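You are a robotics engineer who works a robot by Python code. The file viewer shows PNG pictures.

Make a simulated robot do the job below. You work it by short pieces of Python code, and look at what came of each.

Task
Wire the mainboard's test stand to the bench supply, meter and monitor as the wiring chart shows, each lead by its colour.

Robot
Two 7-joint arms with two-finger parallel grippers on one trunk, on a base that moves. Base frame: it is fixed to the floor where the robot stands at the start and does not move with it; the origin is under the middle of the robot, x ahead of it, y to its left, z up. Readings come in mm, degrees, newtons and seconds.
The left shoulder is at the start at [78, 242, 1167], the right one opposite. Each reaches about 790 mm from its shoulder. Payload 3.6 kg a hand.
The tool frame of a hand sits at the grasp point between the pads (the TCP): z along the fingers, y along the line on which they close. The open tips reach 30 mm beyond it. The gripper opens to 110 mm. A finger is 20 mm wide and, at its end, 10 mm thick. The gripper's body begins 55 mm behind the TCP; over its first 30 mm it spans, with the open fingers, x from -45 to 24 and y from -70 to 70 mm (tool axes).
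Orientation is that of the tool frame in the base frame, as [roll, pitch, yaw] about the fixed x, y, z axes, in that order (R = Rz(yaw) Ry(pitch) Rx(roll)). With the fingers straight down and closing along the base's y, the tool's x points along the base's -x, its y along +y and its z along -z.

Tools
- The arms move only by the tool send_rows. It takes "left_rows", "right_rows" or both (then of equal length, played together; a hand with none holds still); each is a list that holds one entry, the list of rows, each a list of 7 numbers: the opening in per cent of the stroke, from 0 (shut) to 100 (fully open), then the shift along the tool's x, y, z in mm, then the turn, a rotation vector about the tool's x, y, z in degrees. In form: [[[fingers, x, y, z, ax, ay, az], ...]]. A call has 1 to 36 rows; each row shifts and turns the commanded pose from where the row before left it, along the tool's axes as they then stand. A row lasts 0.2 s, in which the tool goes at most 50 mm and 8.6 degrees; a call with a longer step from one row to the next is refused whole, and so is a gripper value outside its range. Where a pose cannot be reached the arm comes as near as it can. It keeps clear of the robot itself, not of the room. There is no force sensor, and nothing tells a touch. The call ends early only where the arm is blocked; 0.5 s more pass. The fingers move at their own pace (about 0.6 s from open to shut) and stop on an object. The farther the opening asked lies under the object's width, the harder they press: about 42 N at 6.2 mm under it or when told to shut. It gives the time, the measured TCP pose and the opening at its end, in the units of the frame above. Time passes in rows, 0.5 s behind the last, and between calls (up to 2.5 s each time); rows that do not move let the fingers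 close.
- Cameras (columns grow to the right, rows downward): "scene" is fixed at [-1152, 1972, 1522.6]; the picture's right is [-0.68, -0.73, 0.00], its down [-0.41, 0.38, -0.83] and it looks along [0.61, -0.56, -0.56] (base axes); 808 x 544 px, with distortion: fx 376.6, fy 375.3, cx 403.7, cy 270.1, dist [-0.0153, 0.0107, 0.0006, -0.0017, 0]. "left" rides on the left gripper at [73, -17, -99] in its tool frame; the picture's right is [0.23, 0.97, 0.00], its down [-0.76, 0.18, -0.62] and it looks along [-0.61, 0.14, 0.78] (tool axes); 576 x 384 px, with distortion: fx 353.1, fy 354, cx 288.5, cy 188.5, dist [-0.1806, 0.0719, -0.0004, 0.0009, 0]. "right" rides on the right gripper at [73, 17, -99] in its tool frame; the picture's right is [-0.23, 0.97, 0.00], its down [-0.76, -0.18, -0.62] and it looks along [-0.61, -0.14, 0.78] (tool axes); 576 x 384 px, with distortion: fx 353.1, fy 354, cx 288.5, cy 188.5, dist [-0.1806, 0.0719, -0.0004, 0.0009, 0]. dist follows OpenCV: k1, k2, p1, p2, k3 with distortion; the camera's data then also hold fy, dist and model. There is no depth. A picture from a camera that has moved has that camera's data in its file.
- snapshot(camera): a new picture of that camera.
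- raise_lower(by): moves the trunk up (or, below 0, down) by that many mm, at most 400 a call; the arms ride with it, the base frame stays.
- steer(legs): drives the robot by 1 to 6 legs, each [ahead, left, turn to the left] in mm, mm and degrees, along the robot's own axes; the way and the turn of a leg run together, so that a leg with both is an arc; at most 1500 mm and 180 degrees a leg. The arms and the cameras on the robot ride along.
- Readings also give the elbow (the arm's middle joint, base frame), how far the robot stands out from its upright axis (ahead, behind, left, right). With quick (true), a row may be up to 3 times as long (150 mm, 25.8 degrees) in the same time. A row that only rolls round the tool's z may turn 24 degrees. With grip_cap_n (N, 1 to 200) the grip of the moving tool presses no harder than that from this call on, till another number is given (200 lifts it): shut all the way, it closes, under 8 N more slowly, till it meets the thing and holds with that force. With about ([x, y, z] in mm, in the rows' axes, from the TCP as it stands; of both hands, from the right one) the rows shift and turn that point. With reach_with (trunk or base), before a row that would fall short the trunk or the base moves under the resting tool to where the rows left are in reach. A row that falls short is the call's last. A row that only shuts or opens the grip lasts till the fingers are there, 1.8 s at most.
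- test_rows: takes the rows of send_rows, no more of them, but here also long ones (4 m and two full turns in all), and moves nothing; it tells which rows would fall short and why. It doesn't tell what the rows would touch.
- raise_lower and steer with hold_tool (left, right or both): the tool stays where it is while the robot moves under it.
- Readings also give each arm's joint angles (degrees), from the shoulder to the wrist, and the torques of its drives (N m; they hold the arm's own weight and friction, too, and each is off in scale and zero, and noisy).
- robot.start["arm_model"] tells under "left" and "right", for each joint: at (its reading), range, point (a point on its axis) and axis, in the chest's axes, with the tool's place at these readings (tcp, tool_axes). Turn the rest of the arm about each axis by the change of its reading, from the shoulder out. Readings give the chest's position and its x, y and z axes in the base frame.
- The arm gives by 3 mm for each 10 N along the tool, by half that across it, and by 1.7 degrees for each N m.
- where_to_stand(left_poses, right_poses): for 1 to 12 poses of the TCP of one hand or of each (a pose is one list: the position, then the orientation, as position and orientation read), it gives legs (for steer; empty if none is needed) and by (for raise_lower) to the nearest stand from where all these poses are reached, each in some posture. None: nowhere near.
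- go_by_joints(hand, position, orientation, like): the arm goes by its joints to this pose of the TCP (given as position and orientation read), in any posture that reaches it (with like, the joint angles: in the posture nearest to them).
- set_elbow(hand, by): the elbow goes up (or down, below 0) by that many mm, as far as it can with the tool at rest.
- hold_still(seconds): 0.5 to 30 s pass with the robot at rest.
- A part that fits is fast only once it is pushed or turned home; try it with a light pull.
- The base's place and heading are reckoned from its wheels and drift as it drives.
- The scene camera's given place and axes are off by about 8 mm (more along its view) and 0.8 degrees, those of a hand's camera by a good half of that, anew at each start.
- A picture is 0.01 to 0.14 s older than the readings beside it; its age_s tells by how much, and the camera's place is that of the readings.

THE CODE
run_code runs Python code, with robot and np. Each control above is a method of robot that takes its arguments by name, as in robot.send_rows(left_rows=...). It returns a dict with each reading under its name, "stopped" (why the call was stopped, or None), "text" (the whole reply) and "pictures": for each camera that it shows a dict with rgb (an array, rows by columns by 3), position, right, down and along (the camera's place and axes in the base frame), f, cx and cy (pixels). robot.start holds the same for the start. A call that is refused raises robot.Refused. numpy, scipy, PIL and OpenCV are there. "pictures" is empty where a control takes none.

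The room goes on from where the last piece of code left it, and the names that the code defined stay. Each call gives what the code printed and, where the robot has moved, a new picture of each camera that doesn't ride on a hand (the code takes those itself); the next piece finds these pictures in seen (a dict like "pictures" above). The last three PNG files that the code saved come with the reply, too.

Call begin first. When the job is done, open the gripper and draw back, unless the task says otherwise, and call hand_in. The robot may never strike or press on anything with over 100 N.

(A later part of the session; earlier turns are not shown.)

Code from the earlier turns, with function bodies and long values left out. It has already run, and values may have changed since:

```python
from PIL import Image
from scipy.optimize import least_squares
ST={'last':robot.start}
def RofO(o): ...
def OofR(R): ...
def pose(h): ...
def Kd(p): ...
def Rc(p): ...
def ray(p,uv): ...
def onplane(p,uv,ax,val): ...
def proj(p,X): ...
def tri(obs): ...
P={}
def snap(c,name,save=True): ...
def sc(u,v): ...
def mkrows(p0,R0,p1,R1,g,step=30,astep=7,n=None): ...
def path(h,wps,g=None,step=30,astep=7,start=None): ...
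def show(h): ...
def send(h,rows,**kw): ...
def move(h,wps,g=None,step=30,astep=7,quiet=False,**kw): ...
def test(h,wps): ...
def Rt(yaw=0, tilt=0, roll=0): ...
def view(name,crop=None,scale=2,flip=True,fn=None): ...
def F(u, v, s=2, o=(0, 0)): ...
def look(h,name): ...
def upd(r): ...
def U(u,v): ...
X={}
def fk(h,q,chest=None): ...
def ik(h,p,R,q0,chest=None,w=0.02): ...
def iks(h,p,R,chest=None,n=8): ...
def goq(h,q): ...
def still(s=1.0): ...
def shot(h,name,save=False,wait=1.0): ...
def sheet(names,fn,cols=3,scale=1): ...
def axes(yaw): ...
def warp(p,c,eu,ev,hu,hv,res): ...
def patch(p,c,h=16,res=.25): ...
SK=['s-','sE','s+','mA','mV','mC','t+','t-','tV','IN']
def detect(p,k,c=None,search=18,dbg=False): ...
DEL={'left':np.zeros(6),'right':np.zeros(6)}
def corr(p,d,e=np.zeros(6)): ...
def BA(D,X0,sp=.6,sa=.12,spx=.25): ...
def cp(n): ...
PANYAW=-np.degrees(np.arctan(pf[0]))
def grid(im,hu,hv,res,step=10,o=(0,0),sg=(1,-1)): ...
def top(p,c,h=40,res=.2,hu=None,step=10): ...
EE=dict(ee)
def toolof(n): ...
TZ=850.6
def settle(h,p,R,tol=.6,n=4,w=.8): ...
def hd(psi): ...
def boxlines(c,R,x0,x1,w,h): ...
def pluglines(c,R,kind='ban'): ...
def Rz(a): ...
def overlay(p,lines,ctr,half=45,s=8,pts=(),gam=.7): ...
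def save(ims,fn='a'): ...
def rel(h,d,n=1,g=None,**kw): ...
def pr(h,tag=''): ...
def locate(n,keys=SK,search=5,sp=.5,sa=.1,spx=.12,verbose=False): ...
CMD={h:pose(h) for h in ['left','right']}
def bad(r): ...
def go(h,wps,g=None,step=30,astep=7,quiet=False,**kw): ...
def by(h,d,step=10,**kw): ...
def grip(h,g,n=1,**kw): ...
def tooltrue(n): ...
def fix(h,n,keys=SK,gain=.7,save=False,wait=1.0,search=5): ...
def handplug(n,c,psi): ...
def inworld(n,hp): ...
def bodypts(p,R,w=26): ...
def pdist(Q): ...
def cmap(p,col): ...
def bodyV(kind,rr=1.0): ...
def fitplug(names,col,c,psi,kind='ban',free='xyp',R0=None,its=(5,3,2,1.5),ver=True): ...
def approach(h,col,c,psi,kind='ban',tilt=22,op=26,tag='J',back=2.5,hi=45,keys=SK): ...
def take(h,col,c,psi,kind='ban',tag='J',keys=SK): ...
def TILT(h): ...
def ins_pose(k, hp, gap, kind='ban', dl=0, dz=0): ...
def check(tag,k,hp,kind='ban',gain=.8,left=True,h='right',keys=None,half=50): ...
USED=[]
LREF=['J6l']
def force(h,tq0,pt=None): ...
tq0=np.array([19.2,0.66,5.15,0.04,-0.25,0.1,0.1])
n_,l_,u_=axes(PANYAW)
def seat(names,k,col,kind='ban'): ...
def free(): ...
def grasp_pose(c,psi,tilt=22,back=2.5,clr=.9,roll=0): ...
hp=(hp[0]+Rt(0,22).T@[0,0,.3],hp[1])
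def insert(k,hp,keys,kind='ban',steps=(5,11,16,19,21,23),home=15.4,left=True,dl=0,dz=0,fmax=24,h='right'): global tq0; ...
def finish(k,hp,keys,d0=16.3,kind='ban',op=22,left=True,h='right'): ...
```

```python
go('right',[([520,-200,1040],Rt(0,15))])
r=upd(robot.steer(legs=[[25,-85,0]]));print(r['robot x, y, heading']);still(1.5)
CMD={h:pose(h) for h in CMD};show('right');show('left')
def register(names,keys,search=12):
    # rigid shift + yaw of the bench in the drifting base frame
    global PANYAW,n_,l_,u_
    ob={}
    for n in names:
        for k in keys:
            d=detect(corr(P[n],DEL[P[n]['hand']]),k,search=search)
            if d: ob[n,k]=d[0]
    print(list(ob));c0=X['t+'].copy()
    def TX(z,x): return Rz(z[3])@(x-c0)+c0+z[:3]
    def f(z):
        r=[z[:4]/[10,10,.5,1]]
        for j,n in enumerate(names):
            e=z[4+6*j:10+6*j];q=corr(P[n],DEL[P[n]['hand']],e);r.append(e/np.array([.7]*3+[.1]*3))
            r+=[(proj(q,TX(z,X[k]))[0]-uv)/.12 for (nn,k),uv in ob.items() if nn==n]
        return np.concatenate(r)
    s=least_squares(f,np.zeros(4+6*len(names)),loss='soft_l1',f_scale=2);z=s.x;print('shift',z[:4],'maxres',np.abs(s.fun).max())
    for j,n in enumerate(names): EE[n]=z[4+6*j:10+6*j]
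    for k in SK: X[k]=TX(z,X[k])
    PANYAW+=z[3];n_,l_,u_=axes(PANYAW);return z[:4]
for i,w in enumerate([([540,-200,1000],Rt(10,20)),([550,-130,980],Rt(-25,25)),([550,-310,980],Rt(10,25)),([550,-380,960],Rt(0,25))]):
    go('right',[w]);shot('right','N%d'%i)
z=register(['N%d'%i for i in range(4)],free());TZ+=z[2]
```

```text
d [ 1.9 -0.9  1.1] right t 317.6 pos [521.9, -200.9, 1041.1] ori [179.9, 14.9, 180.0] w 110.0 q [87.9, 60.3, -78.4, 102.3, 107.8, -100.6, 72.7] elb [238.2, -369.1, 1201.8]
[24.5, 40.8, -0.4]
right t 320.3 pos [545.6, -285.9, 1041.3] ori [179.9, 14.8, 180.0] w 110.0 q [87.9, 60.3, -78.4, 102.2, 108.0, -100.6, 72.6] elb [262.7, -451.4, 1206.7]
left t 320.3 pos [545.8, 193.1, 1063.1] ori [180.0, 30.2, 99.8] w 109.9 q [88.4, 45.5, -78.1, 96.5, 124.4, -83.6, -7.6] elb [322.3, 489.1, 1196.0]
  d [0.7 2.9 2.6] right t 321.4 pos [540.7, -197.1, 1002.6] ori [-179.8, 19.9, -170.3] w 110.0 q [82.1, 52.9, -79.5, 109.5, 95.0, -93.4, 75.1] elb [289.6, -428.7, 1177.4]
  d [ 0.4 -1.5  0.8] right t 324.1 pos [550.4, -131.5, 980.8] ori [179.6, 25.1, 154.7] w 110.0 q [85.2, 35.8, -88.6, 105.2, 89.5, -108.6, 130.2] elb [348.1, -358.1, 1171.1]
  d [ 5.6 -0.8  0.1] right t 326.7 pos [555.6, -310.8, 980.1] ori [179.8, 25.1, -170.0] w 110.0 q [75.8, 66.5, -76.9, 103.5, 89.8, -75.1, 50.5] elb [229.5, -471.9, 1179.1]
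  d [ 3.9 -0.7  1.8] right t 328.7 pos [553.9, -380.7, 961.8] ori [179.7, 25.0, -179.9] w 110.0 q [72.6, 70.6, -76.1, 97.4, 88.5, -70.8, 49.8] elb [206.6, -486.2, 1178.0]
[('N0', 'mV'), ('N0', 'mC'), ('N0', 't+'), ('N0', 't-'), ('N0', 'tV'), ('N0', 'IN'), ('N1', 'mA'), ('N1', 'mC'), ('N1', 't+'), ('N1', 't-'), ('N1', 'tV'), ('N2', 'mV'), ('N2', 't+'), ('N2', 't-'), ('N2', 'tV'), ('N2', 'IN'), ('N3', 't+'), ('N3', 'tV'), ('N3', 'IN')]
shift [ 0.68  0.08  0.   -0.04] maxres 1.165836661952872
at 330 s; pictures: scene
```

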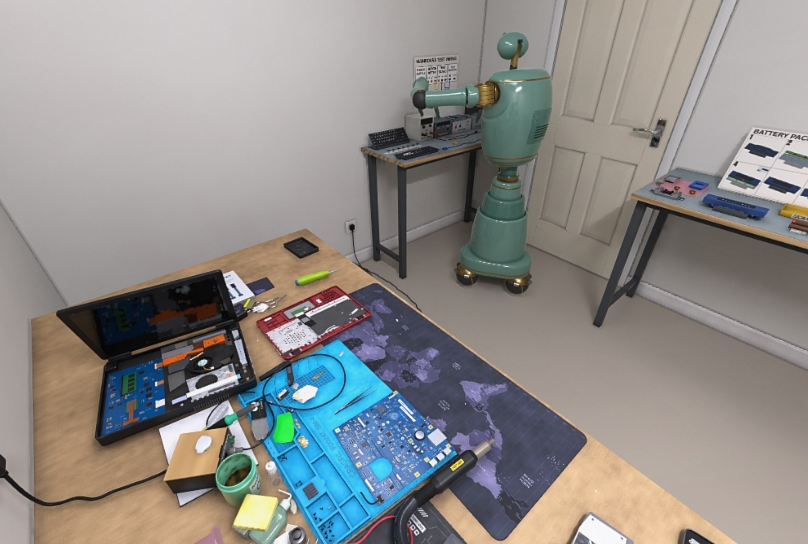

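```python
upd(robot.set_elbow(hand='right',by=-70));show('right')
fix('right','N4',free(),save=True)
q=cp('R0')
print('floor/skirting',[onplane(q,U(*uv),2,0).round() for uv in [(556,130),(530,20),(545,80)]])
q=cp('M0');print('table edge',[onplane(q,F(*uv),2,TZ).round() for uv in [(985,362),(1150,622)]])
c,psi,R=fitplug(['M0'],'red',[549,-440,TZ+6],-96);cR,psiR=c+[.7,0,0],psi
c,psi,R=fitplug(['M0'],'black',[575.5,-337,TZ+6],-79);cK,psiK=c+[.7,0,0],psi
gp,gR=grasp_pose(cR,psiR)
test('right',[([540,-400,950],Rt(-50,22)),(gp+[0,0,60],gR),(gp,gR)])
```

```text
right t 331.1 pos [554.5, -380.2, 960.9] ori [179.8, 24.9, -179.9] w 110.0 q [44.4, 63.2, -37.5, 97.4, 85.4, -86.6, 48.9] elb [198.2, -466.6, 1114.2]
N4 ['t+', 'tV', 'IN'] e [-0.01  0.2  -0.55  0.01  0.03  0.01] res px 0.01
  true-cmd [ 4.94 -0.04  0.4 ] [0.28 0.1  0.2 ]
floor/skirting [array([ 528., -604.,    0.]), array([ 333., -600.,    0.]), array([ 437., -601.,    0.])]
table edge [array([ 661., -585.,  851.]), array([ 499., -573.,  851.])]
plug [ 548.28 -437.84  856.6 ] psi -99.0 pitch up 0.0 roll 0.0 n 53 med 0.08 grow 0.32
plug [ 574.68 -337.    856.6 ] psi -78.5 pitch up 0.0 roll 0.0 n 26 med 0.08 grow 0.57
every row is in reach
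at 332 s; pictures: scene, N4.png
```

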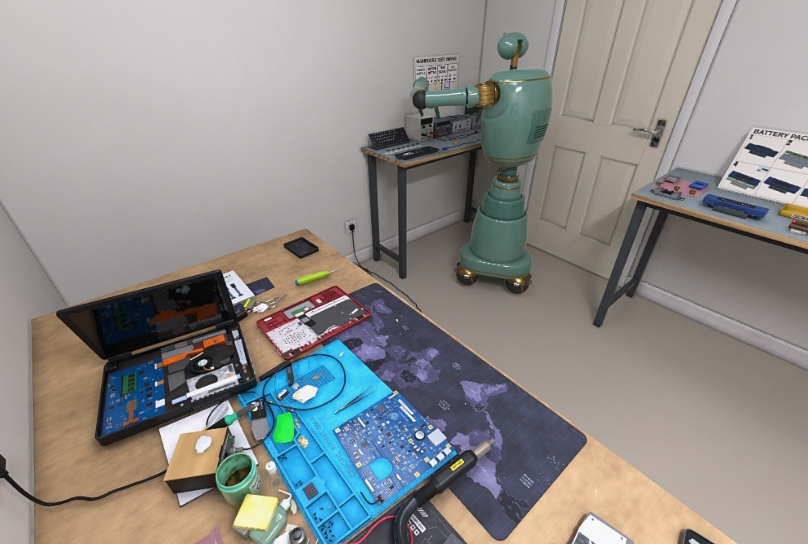

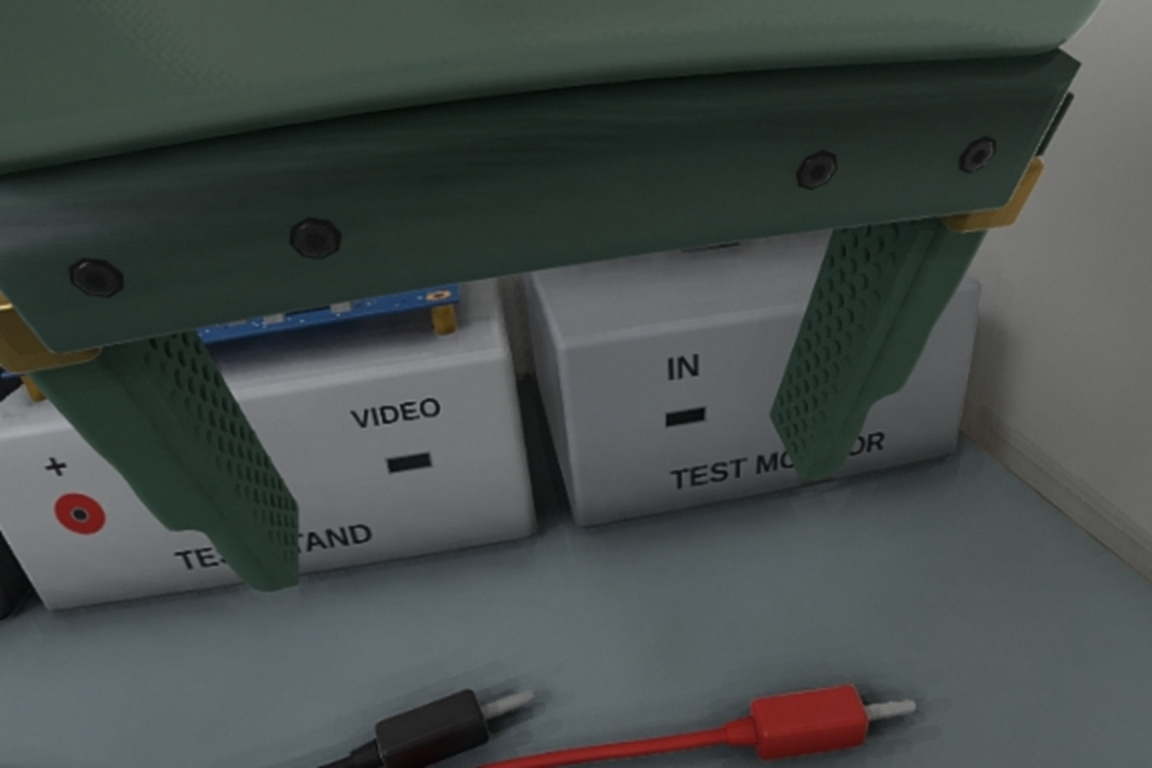

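```python
gp,gR=grasp_pose(cR,psiR)
go('right',[([540,-400,950],Rt(-50,22)),(gp+[0,0,60],gR)],g=26)
fix('right','O9',free())
c,psi,hp=approach('right','red',cR,psiR,tag='O',keys=free())
```

```text
d [-5.24 -0.13  1.03] right t 335.6 pos [545.9, -424.4, 944.1] ori [179.8, 21.9, 80.6] w 28.7 q [58.8, 47.7, -46.6, 75.5, 91.5, -132.8, 161.3] elb [273.1, -414.2, 1103.4]
O9 ['IN'] e [ 0.69  1.21 -0.65  0.05 -0.01  0.04] res px 0.01
  true-cmd [-4.09  0.87 -0.96] [ 0.17 -0.18 -0.2 ]
panel clearance 45.2
  d [ 0.86 -3.33  0.13] right t 337.6 pos [552.0, -427.6, 903.2] ori [179.9, 21.9, 80.6] w 28.7 q [56.4, 44.9, -46.9, 69.9, 83.0, -123.6, 154.3] elb [275.8, -404.7, 1088.8]
  true-cmd [ 0.88 -3.09  0.54] [-0.01 -0.28 -0.29]
plug [ 548.33 -439.67  856.6 ] psi -98.9 pitch up 0.0 roll 0.0 n 88 med 0.13 grow 0.31
  true-cmd [-0.65  2.68 -1.72] [-0.33  0.2   0.15]
plug [ 548.99 -437.24  856.6 ] psi -98.7 pitch up 0.0 roll 0.0 n 89 med 0.12 grow 0.14
  d [ 2.12 -0.94  0.43] right t 341.6 pos [553.2, -424.6, 883.5] ori [179.9, 22.0, 81.2] w 28.7 q [54.9, 44.0, -47.4, 68.4, 80.1, -119.8, 152.1] elb [277.0, -398.0, 1081.6]
  true-cmd [ 1.04 -1.57  0.16] [ 0.06 -0.04  0.05]
plug [ 549.51 -439.27  856.6 ] psi -98.6 pitch up 0.0 roll 0.0 n 90 med 0.17 grow 0.2
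in hand [-3.3  -0.47 30.03]
at 343 s; pictures: scene, O2.png
```

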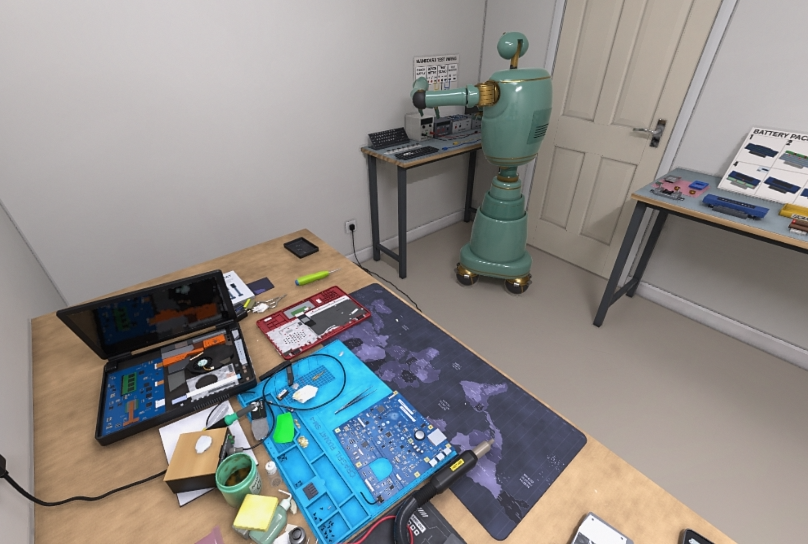

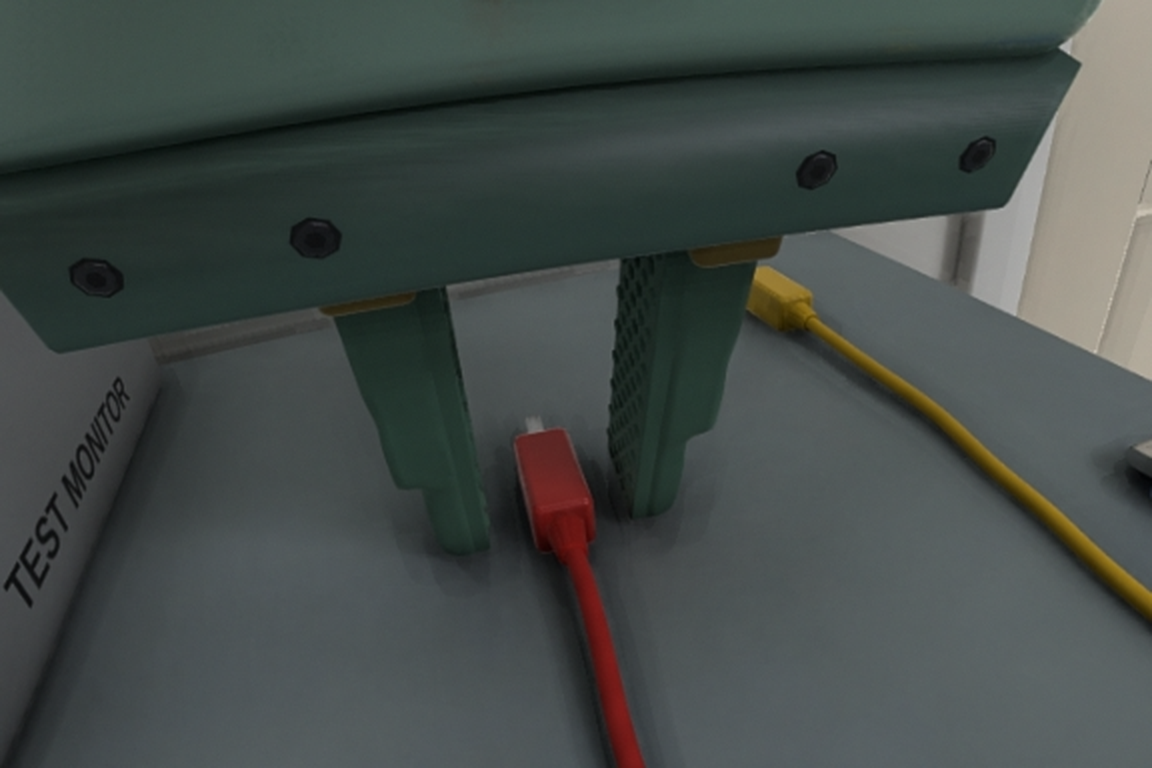

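```python
z0=CMD['right'][0][2]
grip('right',0);by('right',[0,0,6],step=4)
gp,gR=grasp_pose([503,-426,0],-92);gp[2]=z0
go('right',[(gp+[0,0,6],gR)],step=8);go('right',[(gp+[0,0,.3],gR)],step=3);grip('right',26);by('right',[0,0,45],step=12)
gp,gR=grasp_pose(cK,psiK)
go('right',[(gp+[0,0,50],gR)],step=20);fix('right','Q9',free(),save=True)
c,psi,R=fitplug(['Q9'],'black',cK,psiK)
save([overlay(cp('Q9'),pluglines(c,R),c)])
```

```text
grip 11.6
  d [-0.23 -0.46  1.1 ] right t 344.2 pos [551.1, -424.5, 890.2] ori [179.9, 22.0, 81.2] w 11.6 q [55.2, 44.3, -47.2, 69.3, 81.1, -121.2, 153.0] elb [277.5, -402.8, 1084.1]
  d [-2.58 -1.13  2.9 ] right t 346.0 pos [500.9, -413.4, 892.0] ori [179.8, 21.9, 88.1] w 11.6 q [46.9, 53.8, -46.8, 88.7, 85.4, -122.0, 156.7] elb [228.3, -431.9, 1085.0]
  d [-0.88 -0.23  2.7 ] right t 346.9 pos [502.6, -412.5, 886.1] ori [179.7, 21.9, 88.2] w 11.6 q [46.7, 53.2, -46.9, 87.8, 84.4, -121.1, 156.0] elb [228.8, -435.2, 1083.3]
grip 28.6
  d [-1.38  0.97  3.4 ] right t 348.6 pos [502.1, -411.3, 931.8] ori [179.7, 21.9, 88.2] w 28.6 q [50.9, 56.0, -46.9, 92.2, 93.4, -129.7, 161.7] elb [230.0, -441.1, 1100.5]
  d [-0.73 -0.46  1.53] right t 350.2 pos [571.9, -324.0, 934.6] ori [179.9, 21.9, 101.3] w 28.6 q [59.1, 39.8, -50.9, 82.2, 86.8, -131.1, 152.7] elb [297.6, -377.8, 1085.3]
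Q9 ['tV'] e [-0.19  0.04 -0.23  0.01  0.01 -0.01] res px 0.0
  true-cmd [-0.22 -0.48 -1.35] [ 0.18 -0.21 -0.17]
plug [ 576.44 -338.84  856.6 ] psi -72.7 pitch up 0.0 roll 0.0 n 13 med 0.2 grow 0.04
at 351 s; pictures: scene, Q9.png, a.png
```

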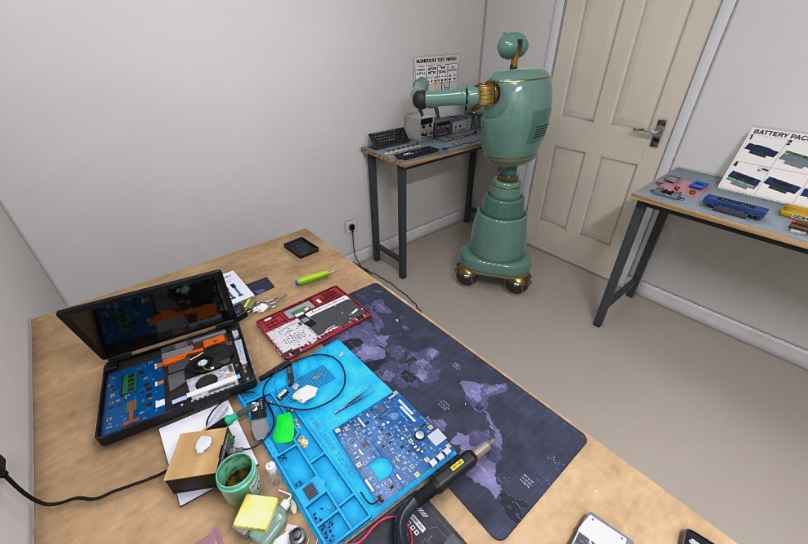

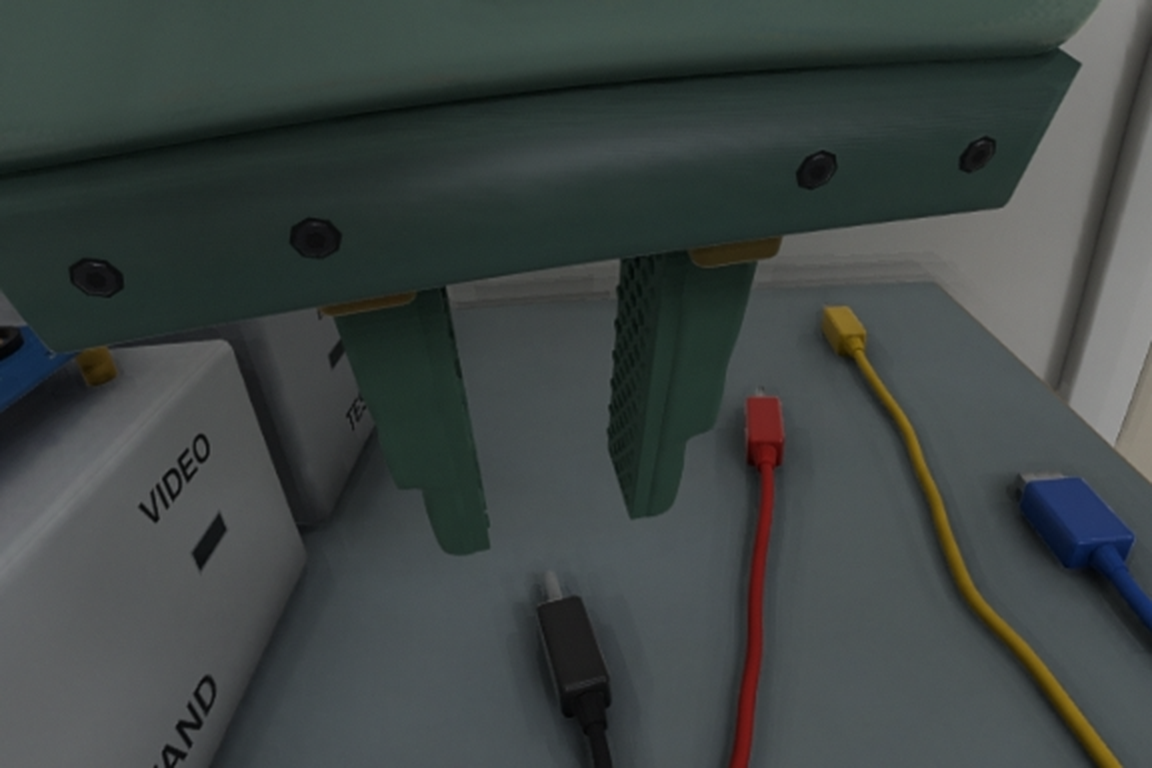

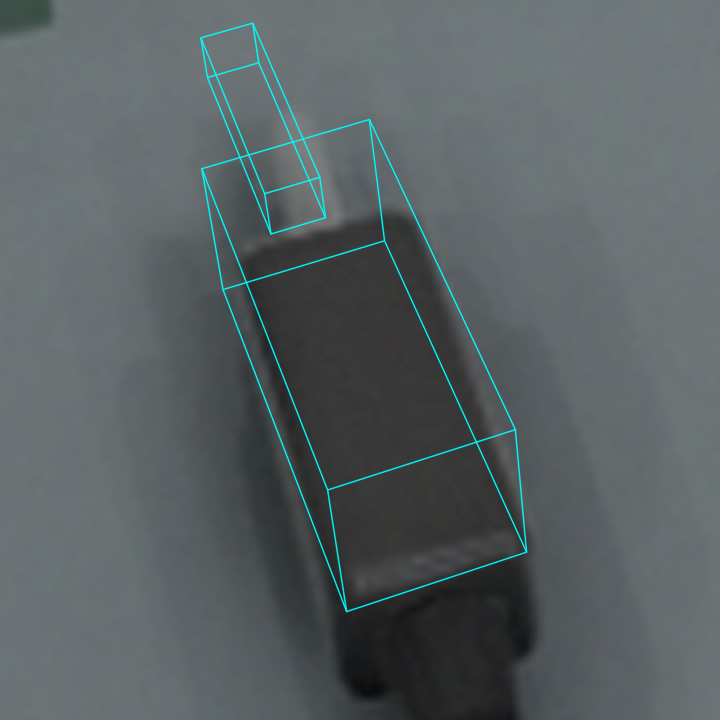

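```python
_cm=cmap
def cmap(p,col):
    if col!='black': return _cm(p,col)
    g=p['rgb'].astype(float).mean(2);bg=np.median(g[:110,200:400]);return np.clip((.85*bg-g)/(.35*bg),0,1)
c0=onplane(cp('Q9'),F(572,650),2,TZ+7);print(c0)
c,psi,R=fitplug(['Q9'],'black',[c0[0],c0[1],TZ+6],-79,its=(7,5,3,2,1.5))
save([overlay(cp('Q9'),pluglines(c,R),c)])
```

```text
[ 574.87 -331.61  857.6 ]
plug [ 575.67 -328.95  856.6 ] psi -77.7 pitch up 0.0 roll 0.0 n 50 med 0.1 grow 2.58
at 351 s; pictures: a.png
```

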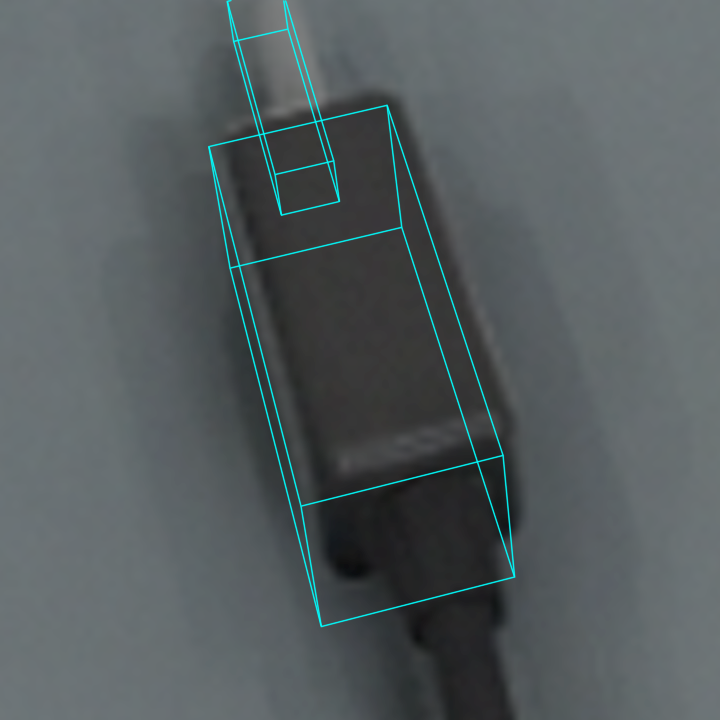

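```python
g=P['Q9']['rgb'].astype(float).mean(2);print(np.median(g[:110,200:400]));u,v=F(572,650);print(g[int(v),int(u)-22:int(u)+22].round())
def cmap(p,col):
    if col!='black': return _cm(p,col)
    g=p['rgb'].astype(float).mean(2);bg=np.median(g[:110,200:400]);return np.clip((.68*bg-g)/(.22*bg),0,1)
c,psi,R=fitplug(['Q9'],'black',[574.9,-331.6,TZ+6],-79,its=(3,2,1.5))
save([overlay(cp('Q9'),pluglines(c,R),c)])
```

```text
78.66666666666667
[62. 62. 60. 59. 57. 55. 53. 54. 61. 39. 28. 29. 29. 29. 30. 31. 31. 30. 31. 30. 29. 29. 30. 31. 29. 30. 30. 30. 30. 29. 29. 28. 24. 22. 24. 44. 38.
 28. 28. 31. 37. 42. 44. 46.]
plug [ 574.83 -330.91  856.6 ] psi -76.9 pitch up 0.0 roll 0.0 n 56 med 0.12 grow 0.1
at 351 s; pictures: a.png
```

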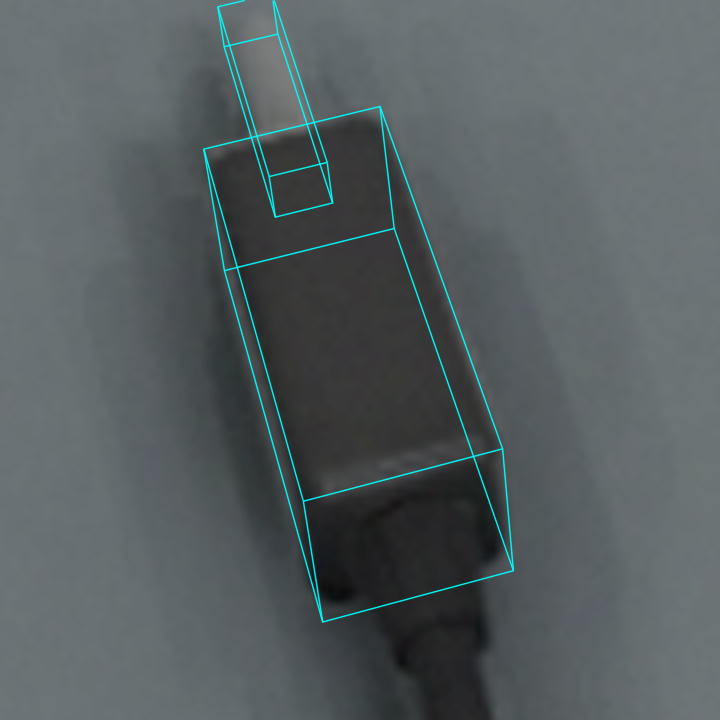

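```python
c,psi,hp=approach('right','black',c,psi,tag='Q',keys=free())
save([overlay(cp('Q2'),pluglines(c,Rz(psi)),c)])
```

```text
panel clearance 37.8
  d [0.28 0.63 1.03] right t 352.2 pos [572.0, -316.9, 904.1] ori [179.9, 21.9, 103.1] w 28.6 q [56.6, 38.3, -51.6, 80.5, 81.1, -125.3, 148.4] elb [293.9, -374.0, 1071.8]
Q0 ['tV'] e [ 0.93  2.09 -1.62  0.07  0.01  0.07] res px 0.02
  true-cmd [0.85 1.09 0.38] [ 0.23 -0.15  0.06]
plug [ 574.85 -330.92  856.6 ] psi -76.1 pitch up 0.0 roll 0.0 n 58 med 0.2 grow -0.57
  true-cmd [ 1.45 -0.19  2.49] [ 0.12 -0.1  -0.08]
plug [ 575.18 -333.12  856.6 ] psi -75.6 pitch up 0.0 roll 0.0 n 49 med 0.13 grow -0.52
  d [-1.07  0.91  1.63] right t 356.9 pos [570.7, -318.9, 884.7] ori [179.9, 21.9, 104.3] w 28.6 q [54.9, 38.1, -51.9, 79.2, 77.2, -120.4, 144.4] elb [288.4, -371.3, 1065.8]
  true-cmd [-0.79 -0.62  1.04] [ 0.08 -0.   -0.03]
plug [ 574.   -333.38  856.6 ] psi -75.4 pitch up 0.0 roll 0.0 n 53 med 0.19 grow -0.87
in hand [-2.07 -0.3  30.47]
at 358 s; pictures: scene, Q2.png, a.png
```

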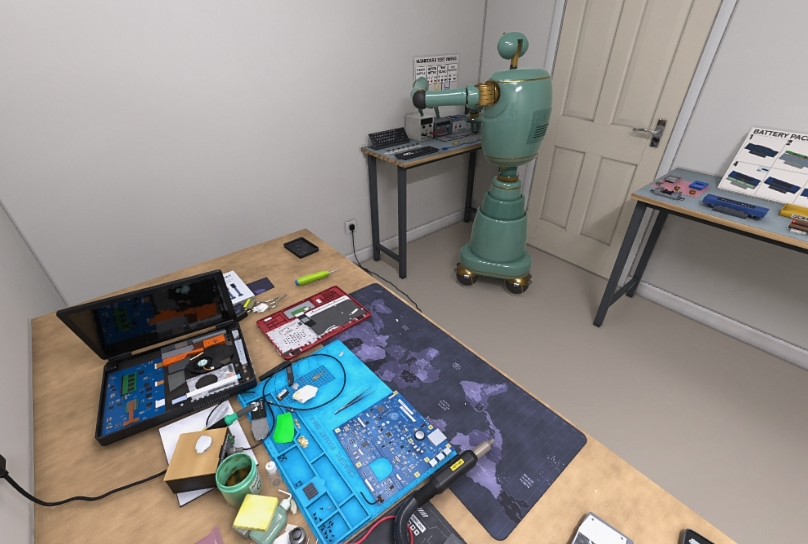

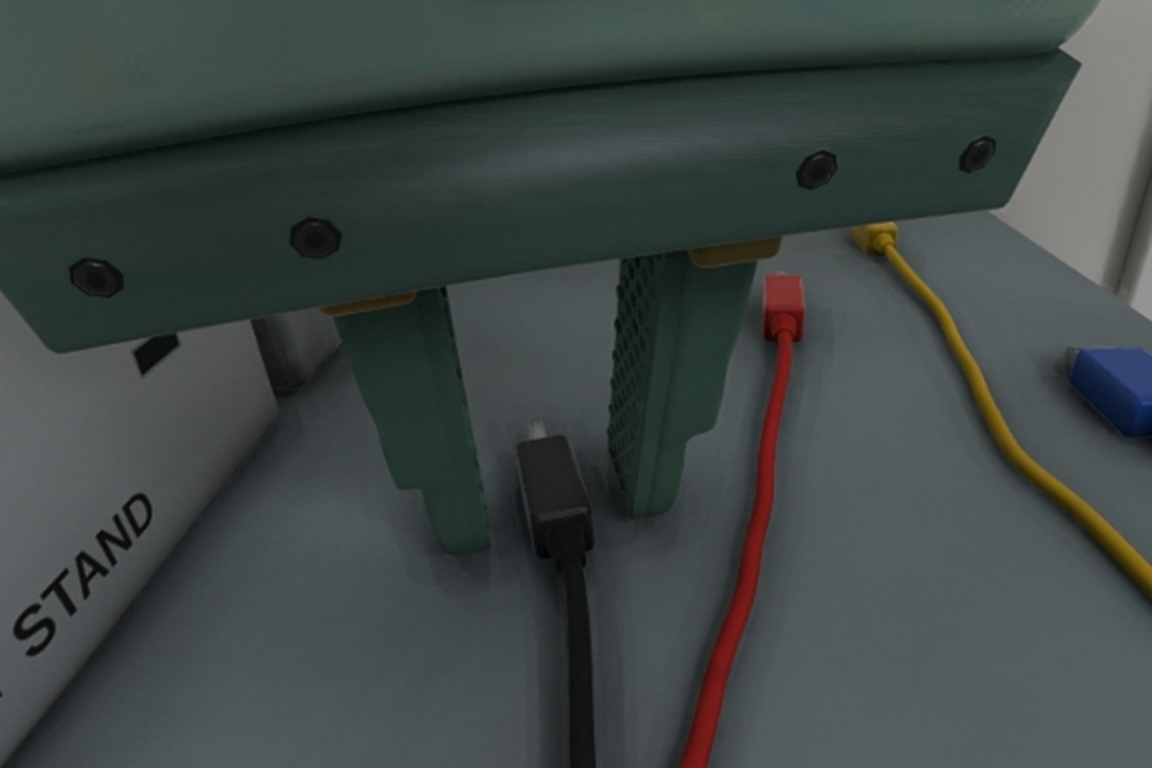

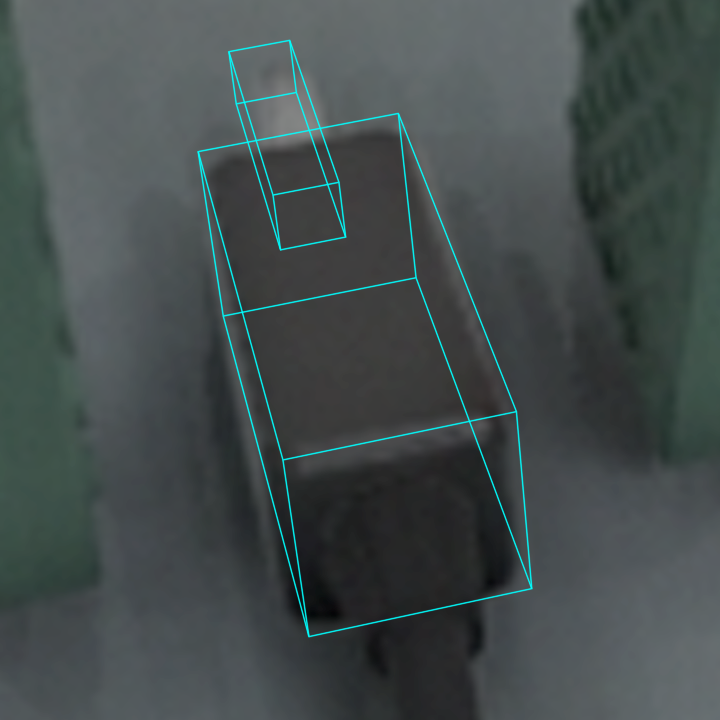

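```python
by('right',[0,0,-.7],step=2)
hp=take('right','black',c,psi,tag='Q',keys=free());hp=(hp[0]+[0,.45,0],hp[1])
ip,iR=ins_pose('t-',hp,12)
go('right',[([580,-290,930],Rt(-40,22)),(ip-20*n_+[0,0,3],iR),(ip,iR)],step=12,astep=5)
fix('right','Q5',[k for k in free() if k!='t-'],save=True)
test('left',[([560,-80,975],Rt(-86,38))])
```

```text
d [-2.08 -0.64  0.89] right t 358.3 pos [569.5, -320.6, 883.5] ori [179.9, 21.9, 104.3] w 28.6 q [54.7, 38.3, -51.9, 79.4, 77.2, -120.4, 144.5] elb [289.0, -375.1, 1066.1]
  true-cmd [-1.92  1.39  1.06] [ 0.2  -0.08  0.03]
plug [ 573.92 -331.5   856.6 ] psi -75.5 pitch up 0.0 roll 0.0 n 55 med 0.21 grow -0.81
in hand [-2.55  0.86 30.18]
grip 12.0
 360.4 [569.4, -321.8, 884.4] [180.0, 22.0, 104.3] w 12.0 chest [65.3, 44.9, 1228.2] tq [15.49, 5.15, 4.75, 2.06, -0.36, -0.32, 0.11]
  d [-1.94 -1.09  1.69] right t 361.6 pos [569.3, -320.8, 914.5] ori [179.9, 21.9, 104.3] w 12.0 q [56.8, 39.5, -51.0, 82.6, 82.7, -126.8, 148.2] elb [291.2, -379.0, 1077.2]
Q4 ['tV'] e [ 0.27  0.47 -0.36  0.02  0.    0.02] res px 0.01
  true-cmd [-0.86  0.89  0.49] [ 0.18  0.08 -0.02]
  d [-2.66 -0.32  0.67] right t 366.7 pos [605.8, -259.8, 922.1] ori [-179.9, 21.8, 177.8] w 12.0 q [54.6, 42.1, -48.8, 88.0, 76.0, -95.7, 64.0] elb [280.3, -392.2, 1073.2]
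Q5 ['mC', 't+', 'tV', 'IN'] e [ 0.55  0.17 -0.09  0.06 -0.01  0.02] res px 0.03
  true-cmd [-1.89 -0.09  0.32] [-0.02  0.09  0.25]
every row is in reach
at 368 s; pictures: scene, Q5.png
```

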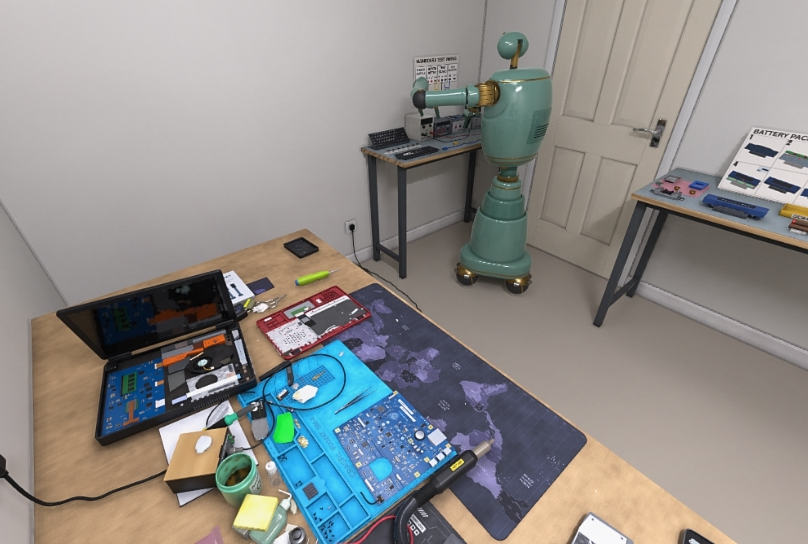

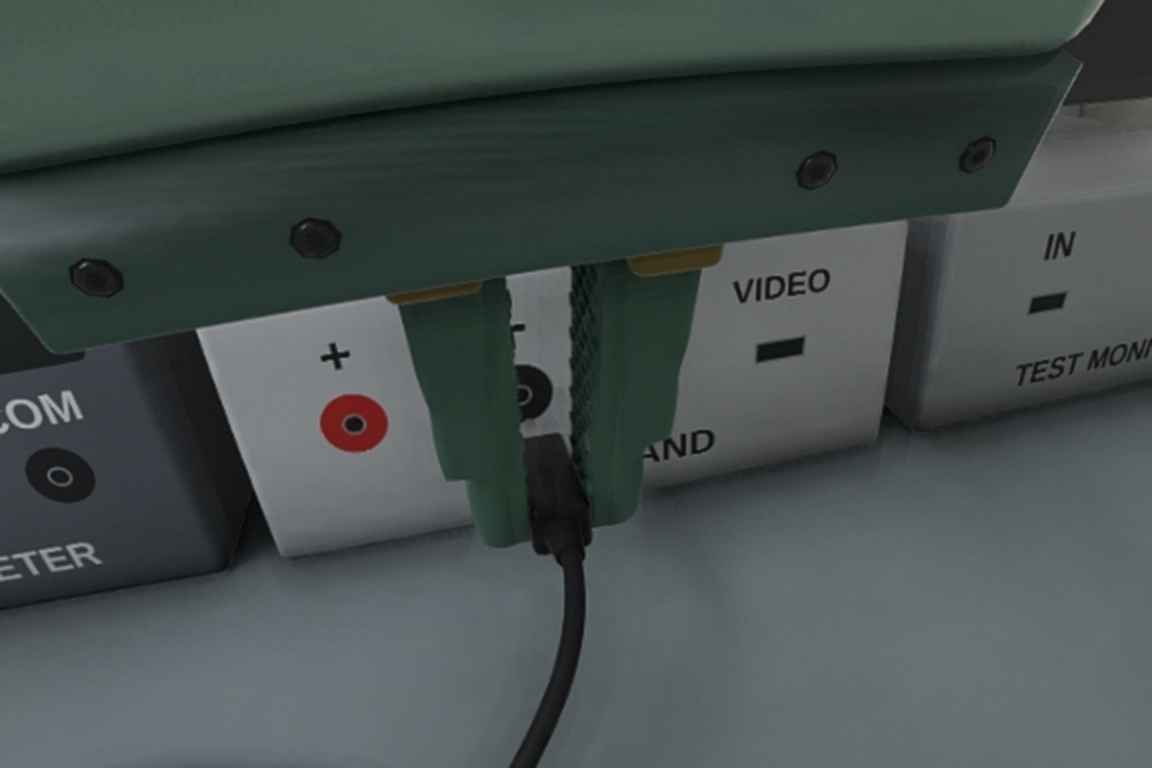

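```python
go('left',[([550,50,1020],Rt(-86,36)),([560,-80,972],Rt(-86,36))],step=20)
fix('left','Q5l',free(),save=True);LREF[0]='Q5l'
ip,iR=ins_pose('t-',hp,7);go('right',[(ip,iR)],step=3);check('Q6','t-',hp)
```

```text
d [-1.8  0.   0.7] left t 371.3 pos [558.2, -80.0, 972.7] ori [180.0, 36.1, 93.9] w 109.9 q [79.4, 2.3, -81.1, 64.1, 107.0, -67.6, -12.1] elb [385.2, 270.5, 1139.0]
Q5l ['mV', 'mC', 't+', 't-', 'tV'] e [ 0.74  2.03 -0.23  0.03 -0.01 -0.  ] res px 0.06
  true-cmd [-1.31  1.39 -0.97] [-0.06 -0.07 -0.07]
  d [ 0.55 -1.29  1.07] right t 373.3 pos [614.0, -261.0, 922.5] ori [-179.8, 22.0, 177.7] w 11.8 q [55.3, 41.3, -48.7, 86.0, 75.8, -95.2, 62.8] elb [279.9, -387.2, 1075.5]
Q6 ['mC', 't+', 'tV', 'IN'] e [ 0.46 -0.89 -0.92 -0.02  0.02  0.03] res px 0.04
  true-cmd [ 0.25 -0.94  0.13] [-0.02  0.07  0.24]
tip depth -6.74 left -0.75 up 0.08 | cmd -6.78 -0.66 0.08
 374.3 [614.1, -260.7, 922.4] [-179.8, 22.0, 177.7] w 11.8 chest [65.5, 44.6, 1227.9] tq [15.71, 4.83, 5.37, 2.44, -0.2, 0.06, 0.12]
at 374 s; pictures: scene, Q5l.png, a.png
```

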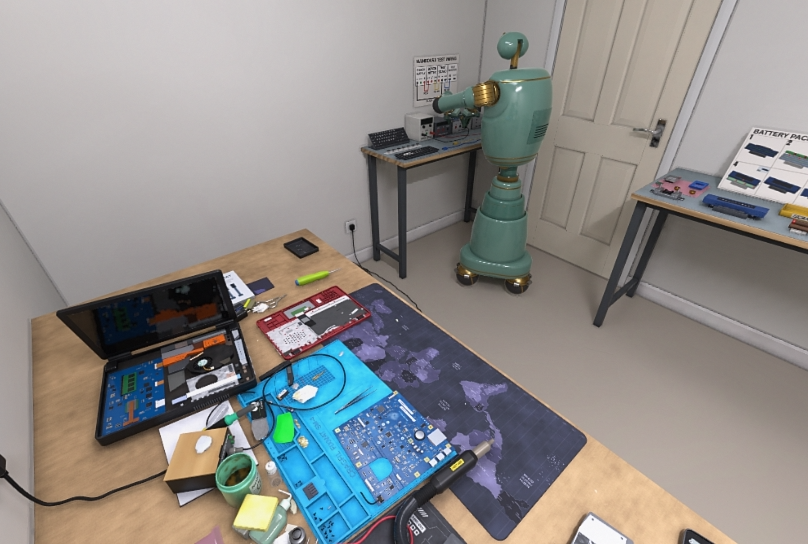

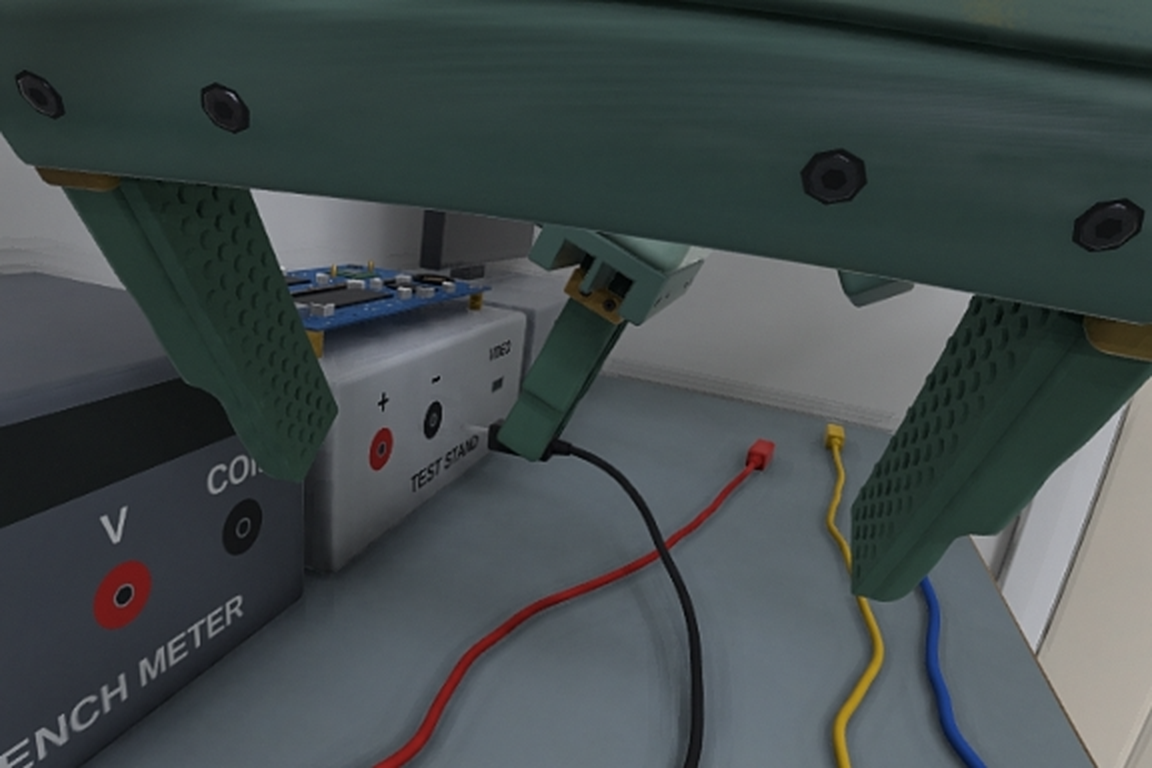

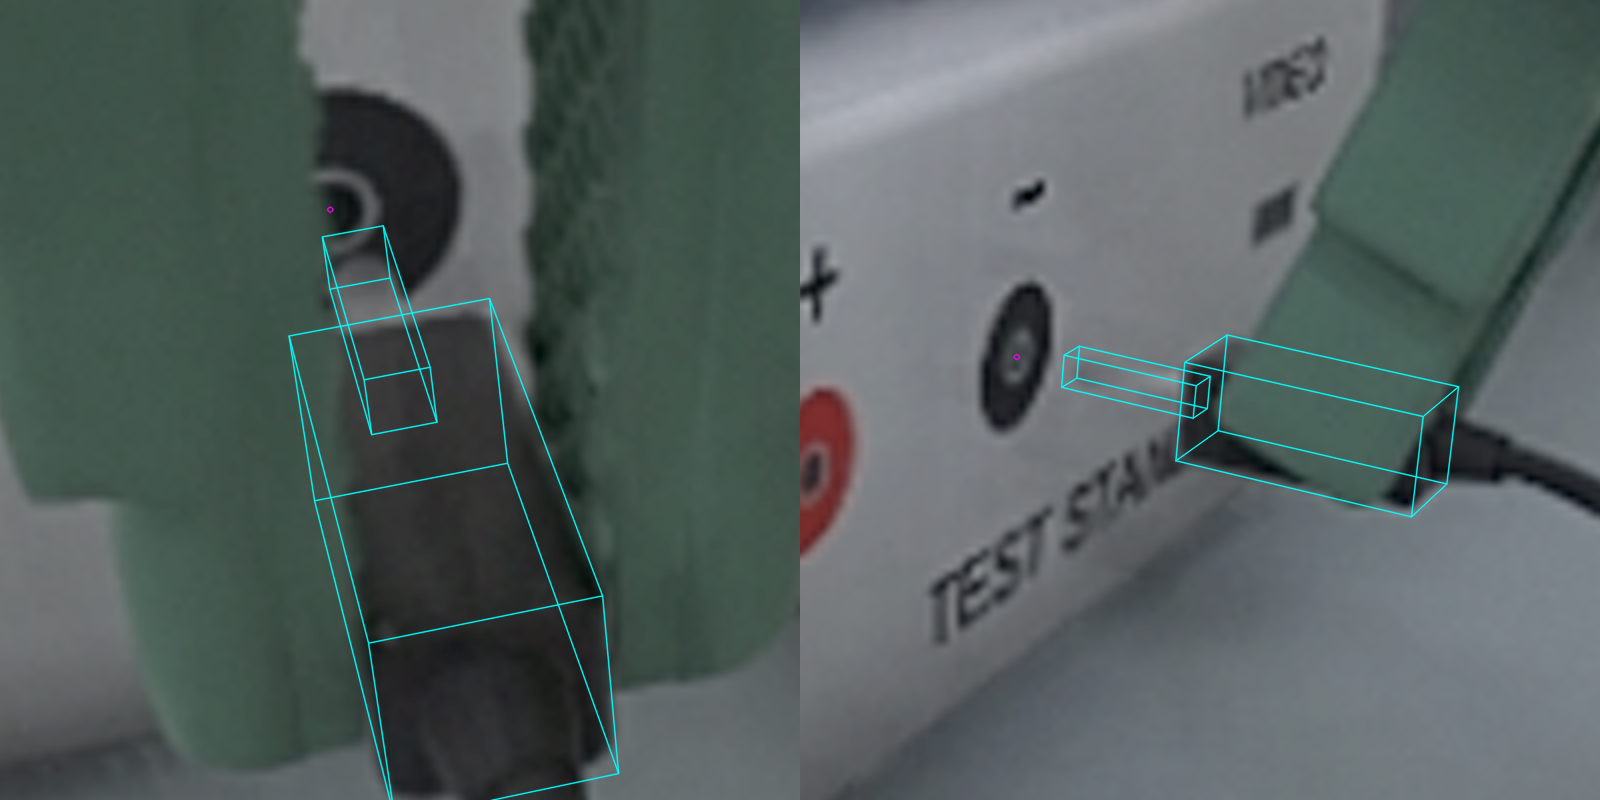

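```python
def center(k,hp,kind='ban',keys=None,left=True,gap=2,tol=.3,dl=0,dz=0):
    for i in range(4):
        ip,iR=ins_pose(k,hp,gap,kind,dl,dz);go('right',[(ip,iR)],step=1.5,quiet=True);r=check('CE',k,hp,kind,keys=keys,left=left)
        if abs(r[1]-dl)<tol and abs(r[2]-dz)<tol: break
    ip,iR=ins_pose(k,hp,gap-.5,kind,dl,dz);go('right',[(ip,iR)],step=1.5,quiet=True)
    return r
hp=(hp[0]+[0,-.1,0],hp[1])
center('t-',hp)
r=insert('t-',hp,None)
```

```text
CE ['t+', 'tV', 'IN'] e [ 0.55  0.18  0.33 -0.03 -0.03  0.02] res px 0.02
  true-cmd [-0.24 -0.44 -0.48] [0.02 0.15 0.27]
tip depth -2.29 left -0.23 up -0.59 | cmd -2.21 -0.26 -0.44
 376.4 [617.5, -260.3, 922.2] [-179.8, 22.0, 177.7] w 11.8 chest [65.5, 44.6, 1227.9] tq [16.09, 4.55, 5.31, 2.52, -0.21, 0.08, 0.13]
CE ['t+', 'tV', 'IN'] e [ 1.07  0.86 -0.16  0.05 -0.02  0.07] res px 0.01
  true-cmd [-0.39  0.23 -0.1 ] [ 0.02  0.22 -0.24]
tip depth -2.50 left 0.04 up -0.27 | cmd -2.37 0.09 -0.16
 377.8 [616.8, -260.1, 922.0] [-180.0, 21.8, 177.1] w 11.8 chest [65.5, 44.6, 1227.9] tq [15.93, 4.96, 5.39, 2.55, -0.19, 0.05, 0.12]
IN0 ['t+', 'tV', 'IN'] e [ 0.57  1.02 -0.01 -0.01 -0.01  0.08] res px 0.01
  true-cmd [-0.05  0.02  0.66] [ 0.03  0.1  -0.24]
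tip depth 4.90 left -0.15 up 0.59 | cmd 5.00 0.00 0.00
 380.7 [625.1, -261.1, 922.8] [-179.9, 21.8, 177.1] w 11.8 chest [65.1, 44.6, 1227.9] tq [16.4, 4.55, 5.2, 2.15, -0.32, 0.21, 0.1]
F [ 1.65 -0.18 -0.79]
IN1 ['t+', 'tV', 'IN'] e [-0.42  0.51  0.52  0.09 -0.01  0.03] res px 0.05
  true-cmd [-0.47  0.25  0.47] [-0.12 -0.02 -0.4 ]
tip depth 10.54 left -0.14 up 0.49 | cmd 11.00 0.00 0.00
 383.2 [630.6, -260.9, 922.5] [-179.8, 22.0, 176.9] w 11.8 chest [64.2, 44.3, 1228.1] tq [18.26, 3.34, 5.94, 3.06, -0.4, 0.78, 0.08]
F [4.59 1.47 0.72]
IN2 ['t+', 'tV', 'IN'] e [ 1.2   1.15  1.07 -0.   -0.06  0.03] res px 0.03
  true-cmd [-1.75  0.13  0.59] [ 0.    0.13 -0.25]
tip depth 14.19 left -0.15 up 0.49 | cmd 16.00 0.00 0.00
 385.6 [633.7, -261.1, 923.9] [-179.9, 21.8, 177.2] w 11.8 chest [63.8, 44.5, 1228.1] tq [19.72, 4.02, 6.62, 2.57, -0.98, 0.83, 0.09]
F [7.89 0.04 1.13]
IN3 ['t+', 'tV', 'IN'] e [ 0.02  0.23  0.43  0.05 -0.02  0.05] res px 0.04
  true-cmd [-2.74  0.16  0.44] [-0.05 -0.01 -0.21]
tip depth 16.26 left -0.15 up 0.45 | cmd 19.00 0.00 0.00
 387.6 [636.2, -261.0, 923.4] [-179.9, 21.8, 177.3] w 11.8 chest [63.4, 45.3, 1227.2] tq [19.06, 3.87, 6.19, 2.43, -0.95, 0.94, 0.09]
F [ 8.8   0.23 -0.46]
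IN4 ['t+', 'tV', 'IN'] e [ 1.05  0.57  0.41  0.06 -0.04  0.03] res px 0.01
  true-cmd [-4.66  0.33  0.58] [-0.12  0.19 -0.25]
tip depth 16.25 left -0.15 up 0.44 | cmd 21.00 -0.00 0.00
 389.3 [636.3, -260.9, 923.5] [-179.8, 21.6, 177.1] w 11.8 chest [62.6, 43.9, 1227.0] tq [20.69, 2.86, 6.83, 2.57, -1.25, 1.63, 0.1]
F [14.75  1.2  -1.15]
HOME
at 389 s; pictures: scene, a.png
```

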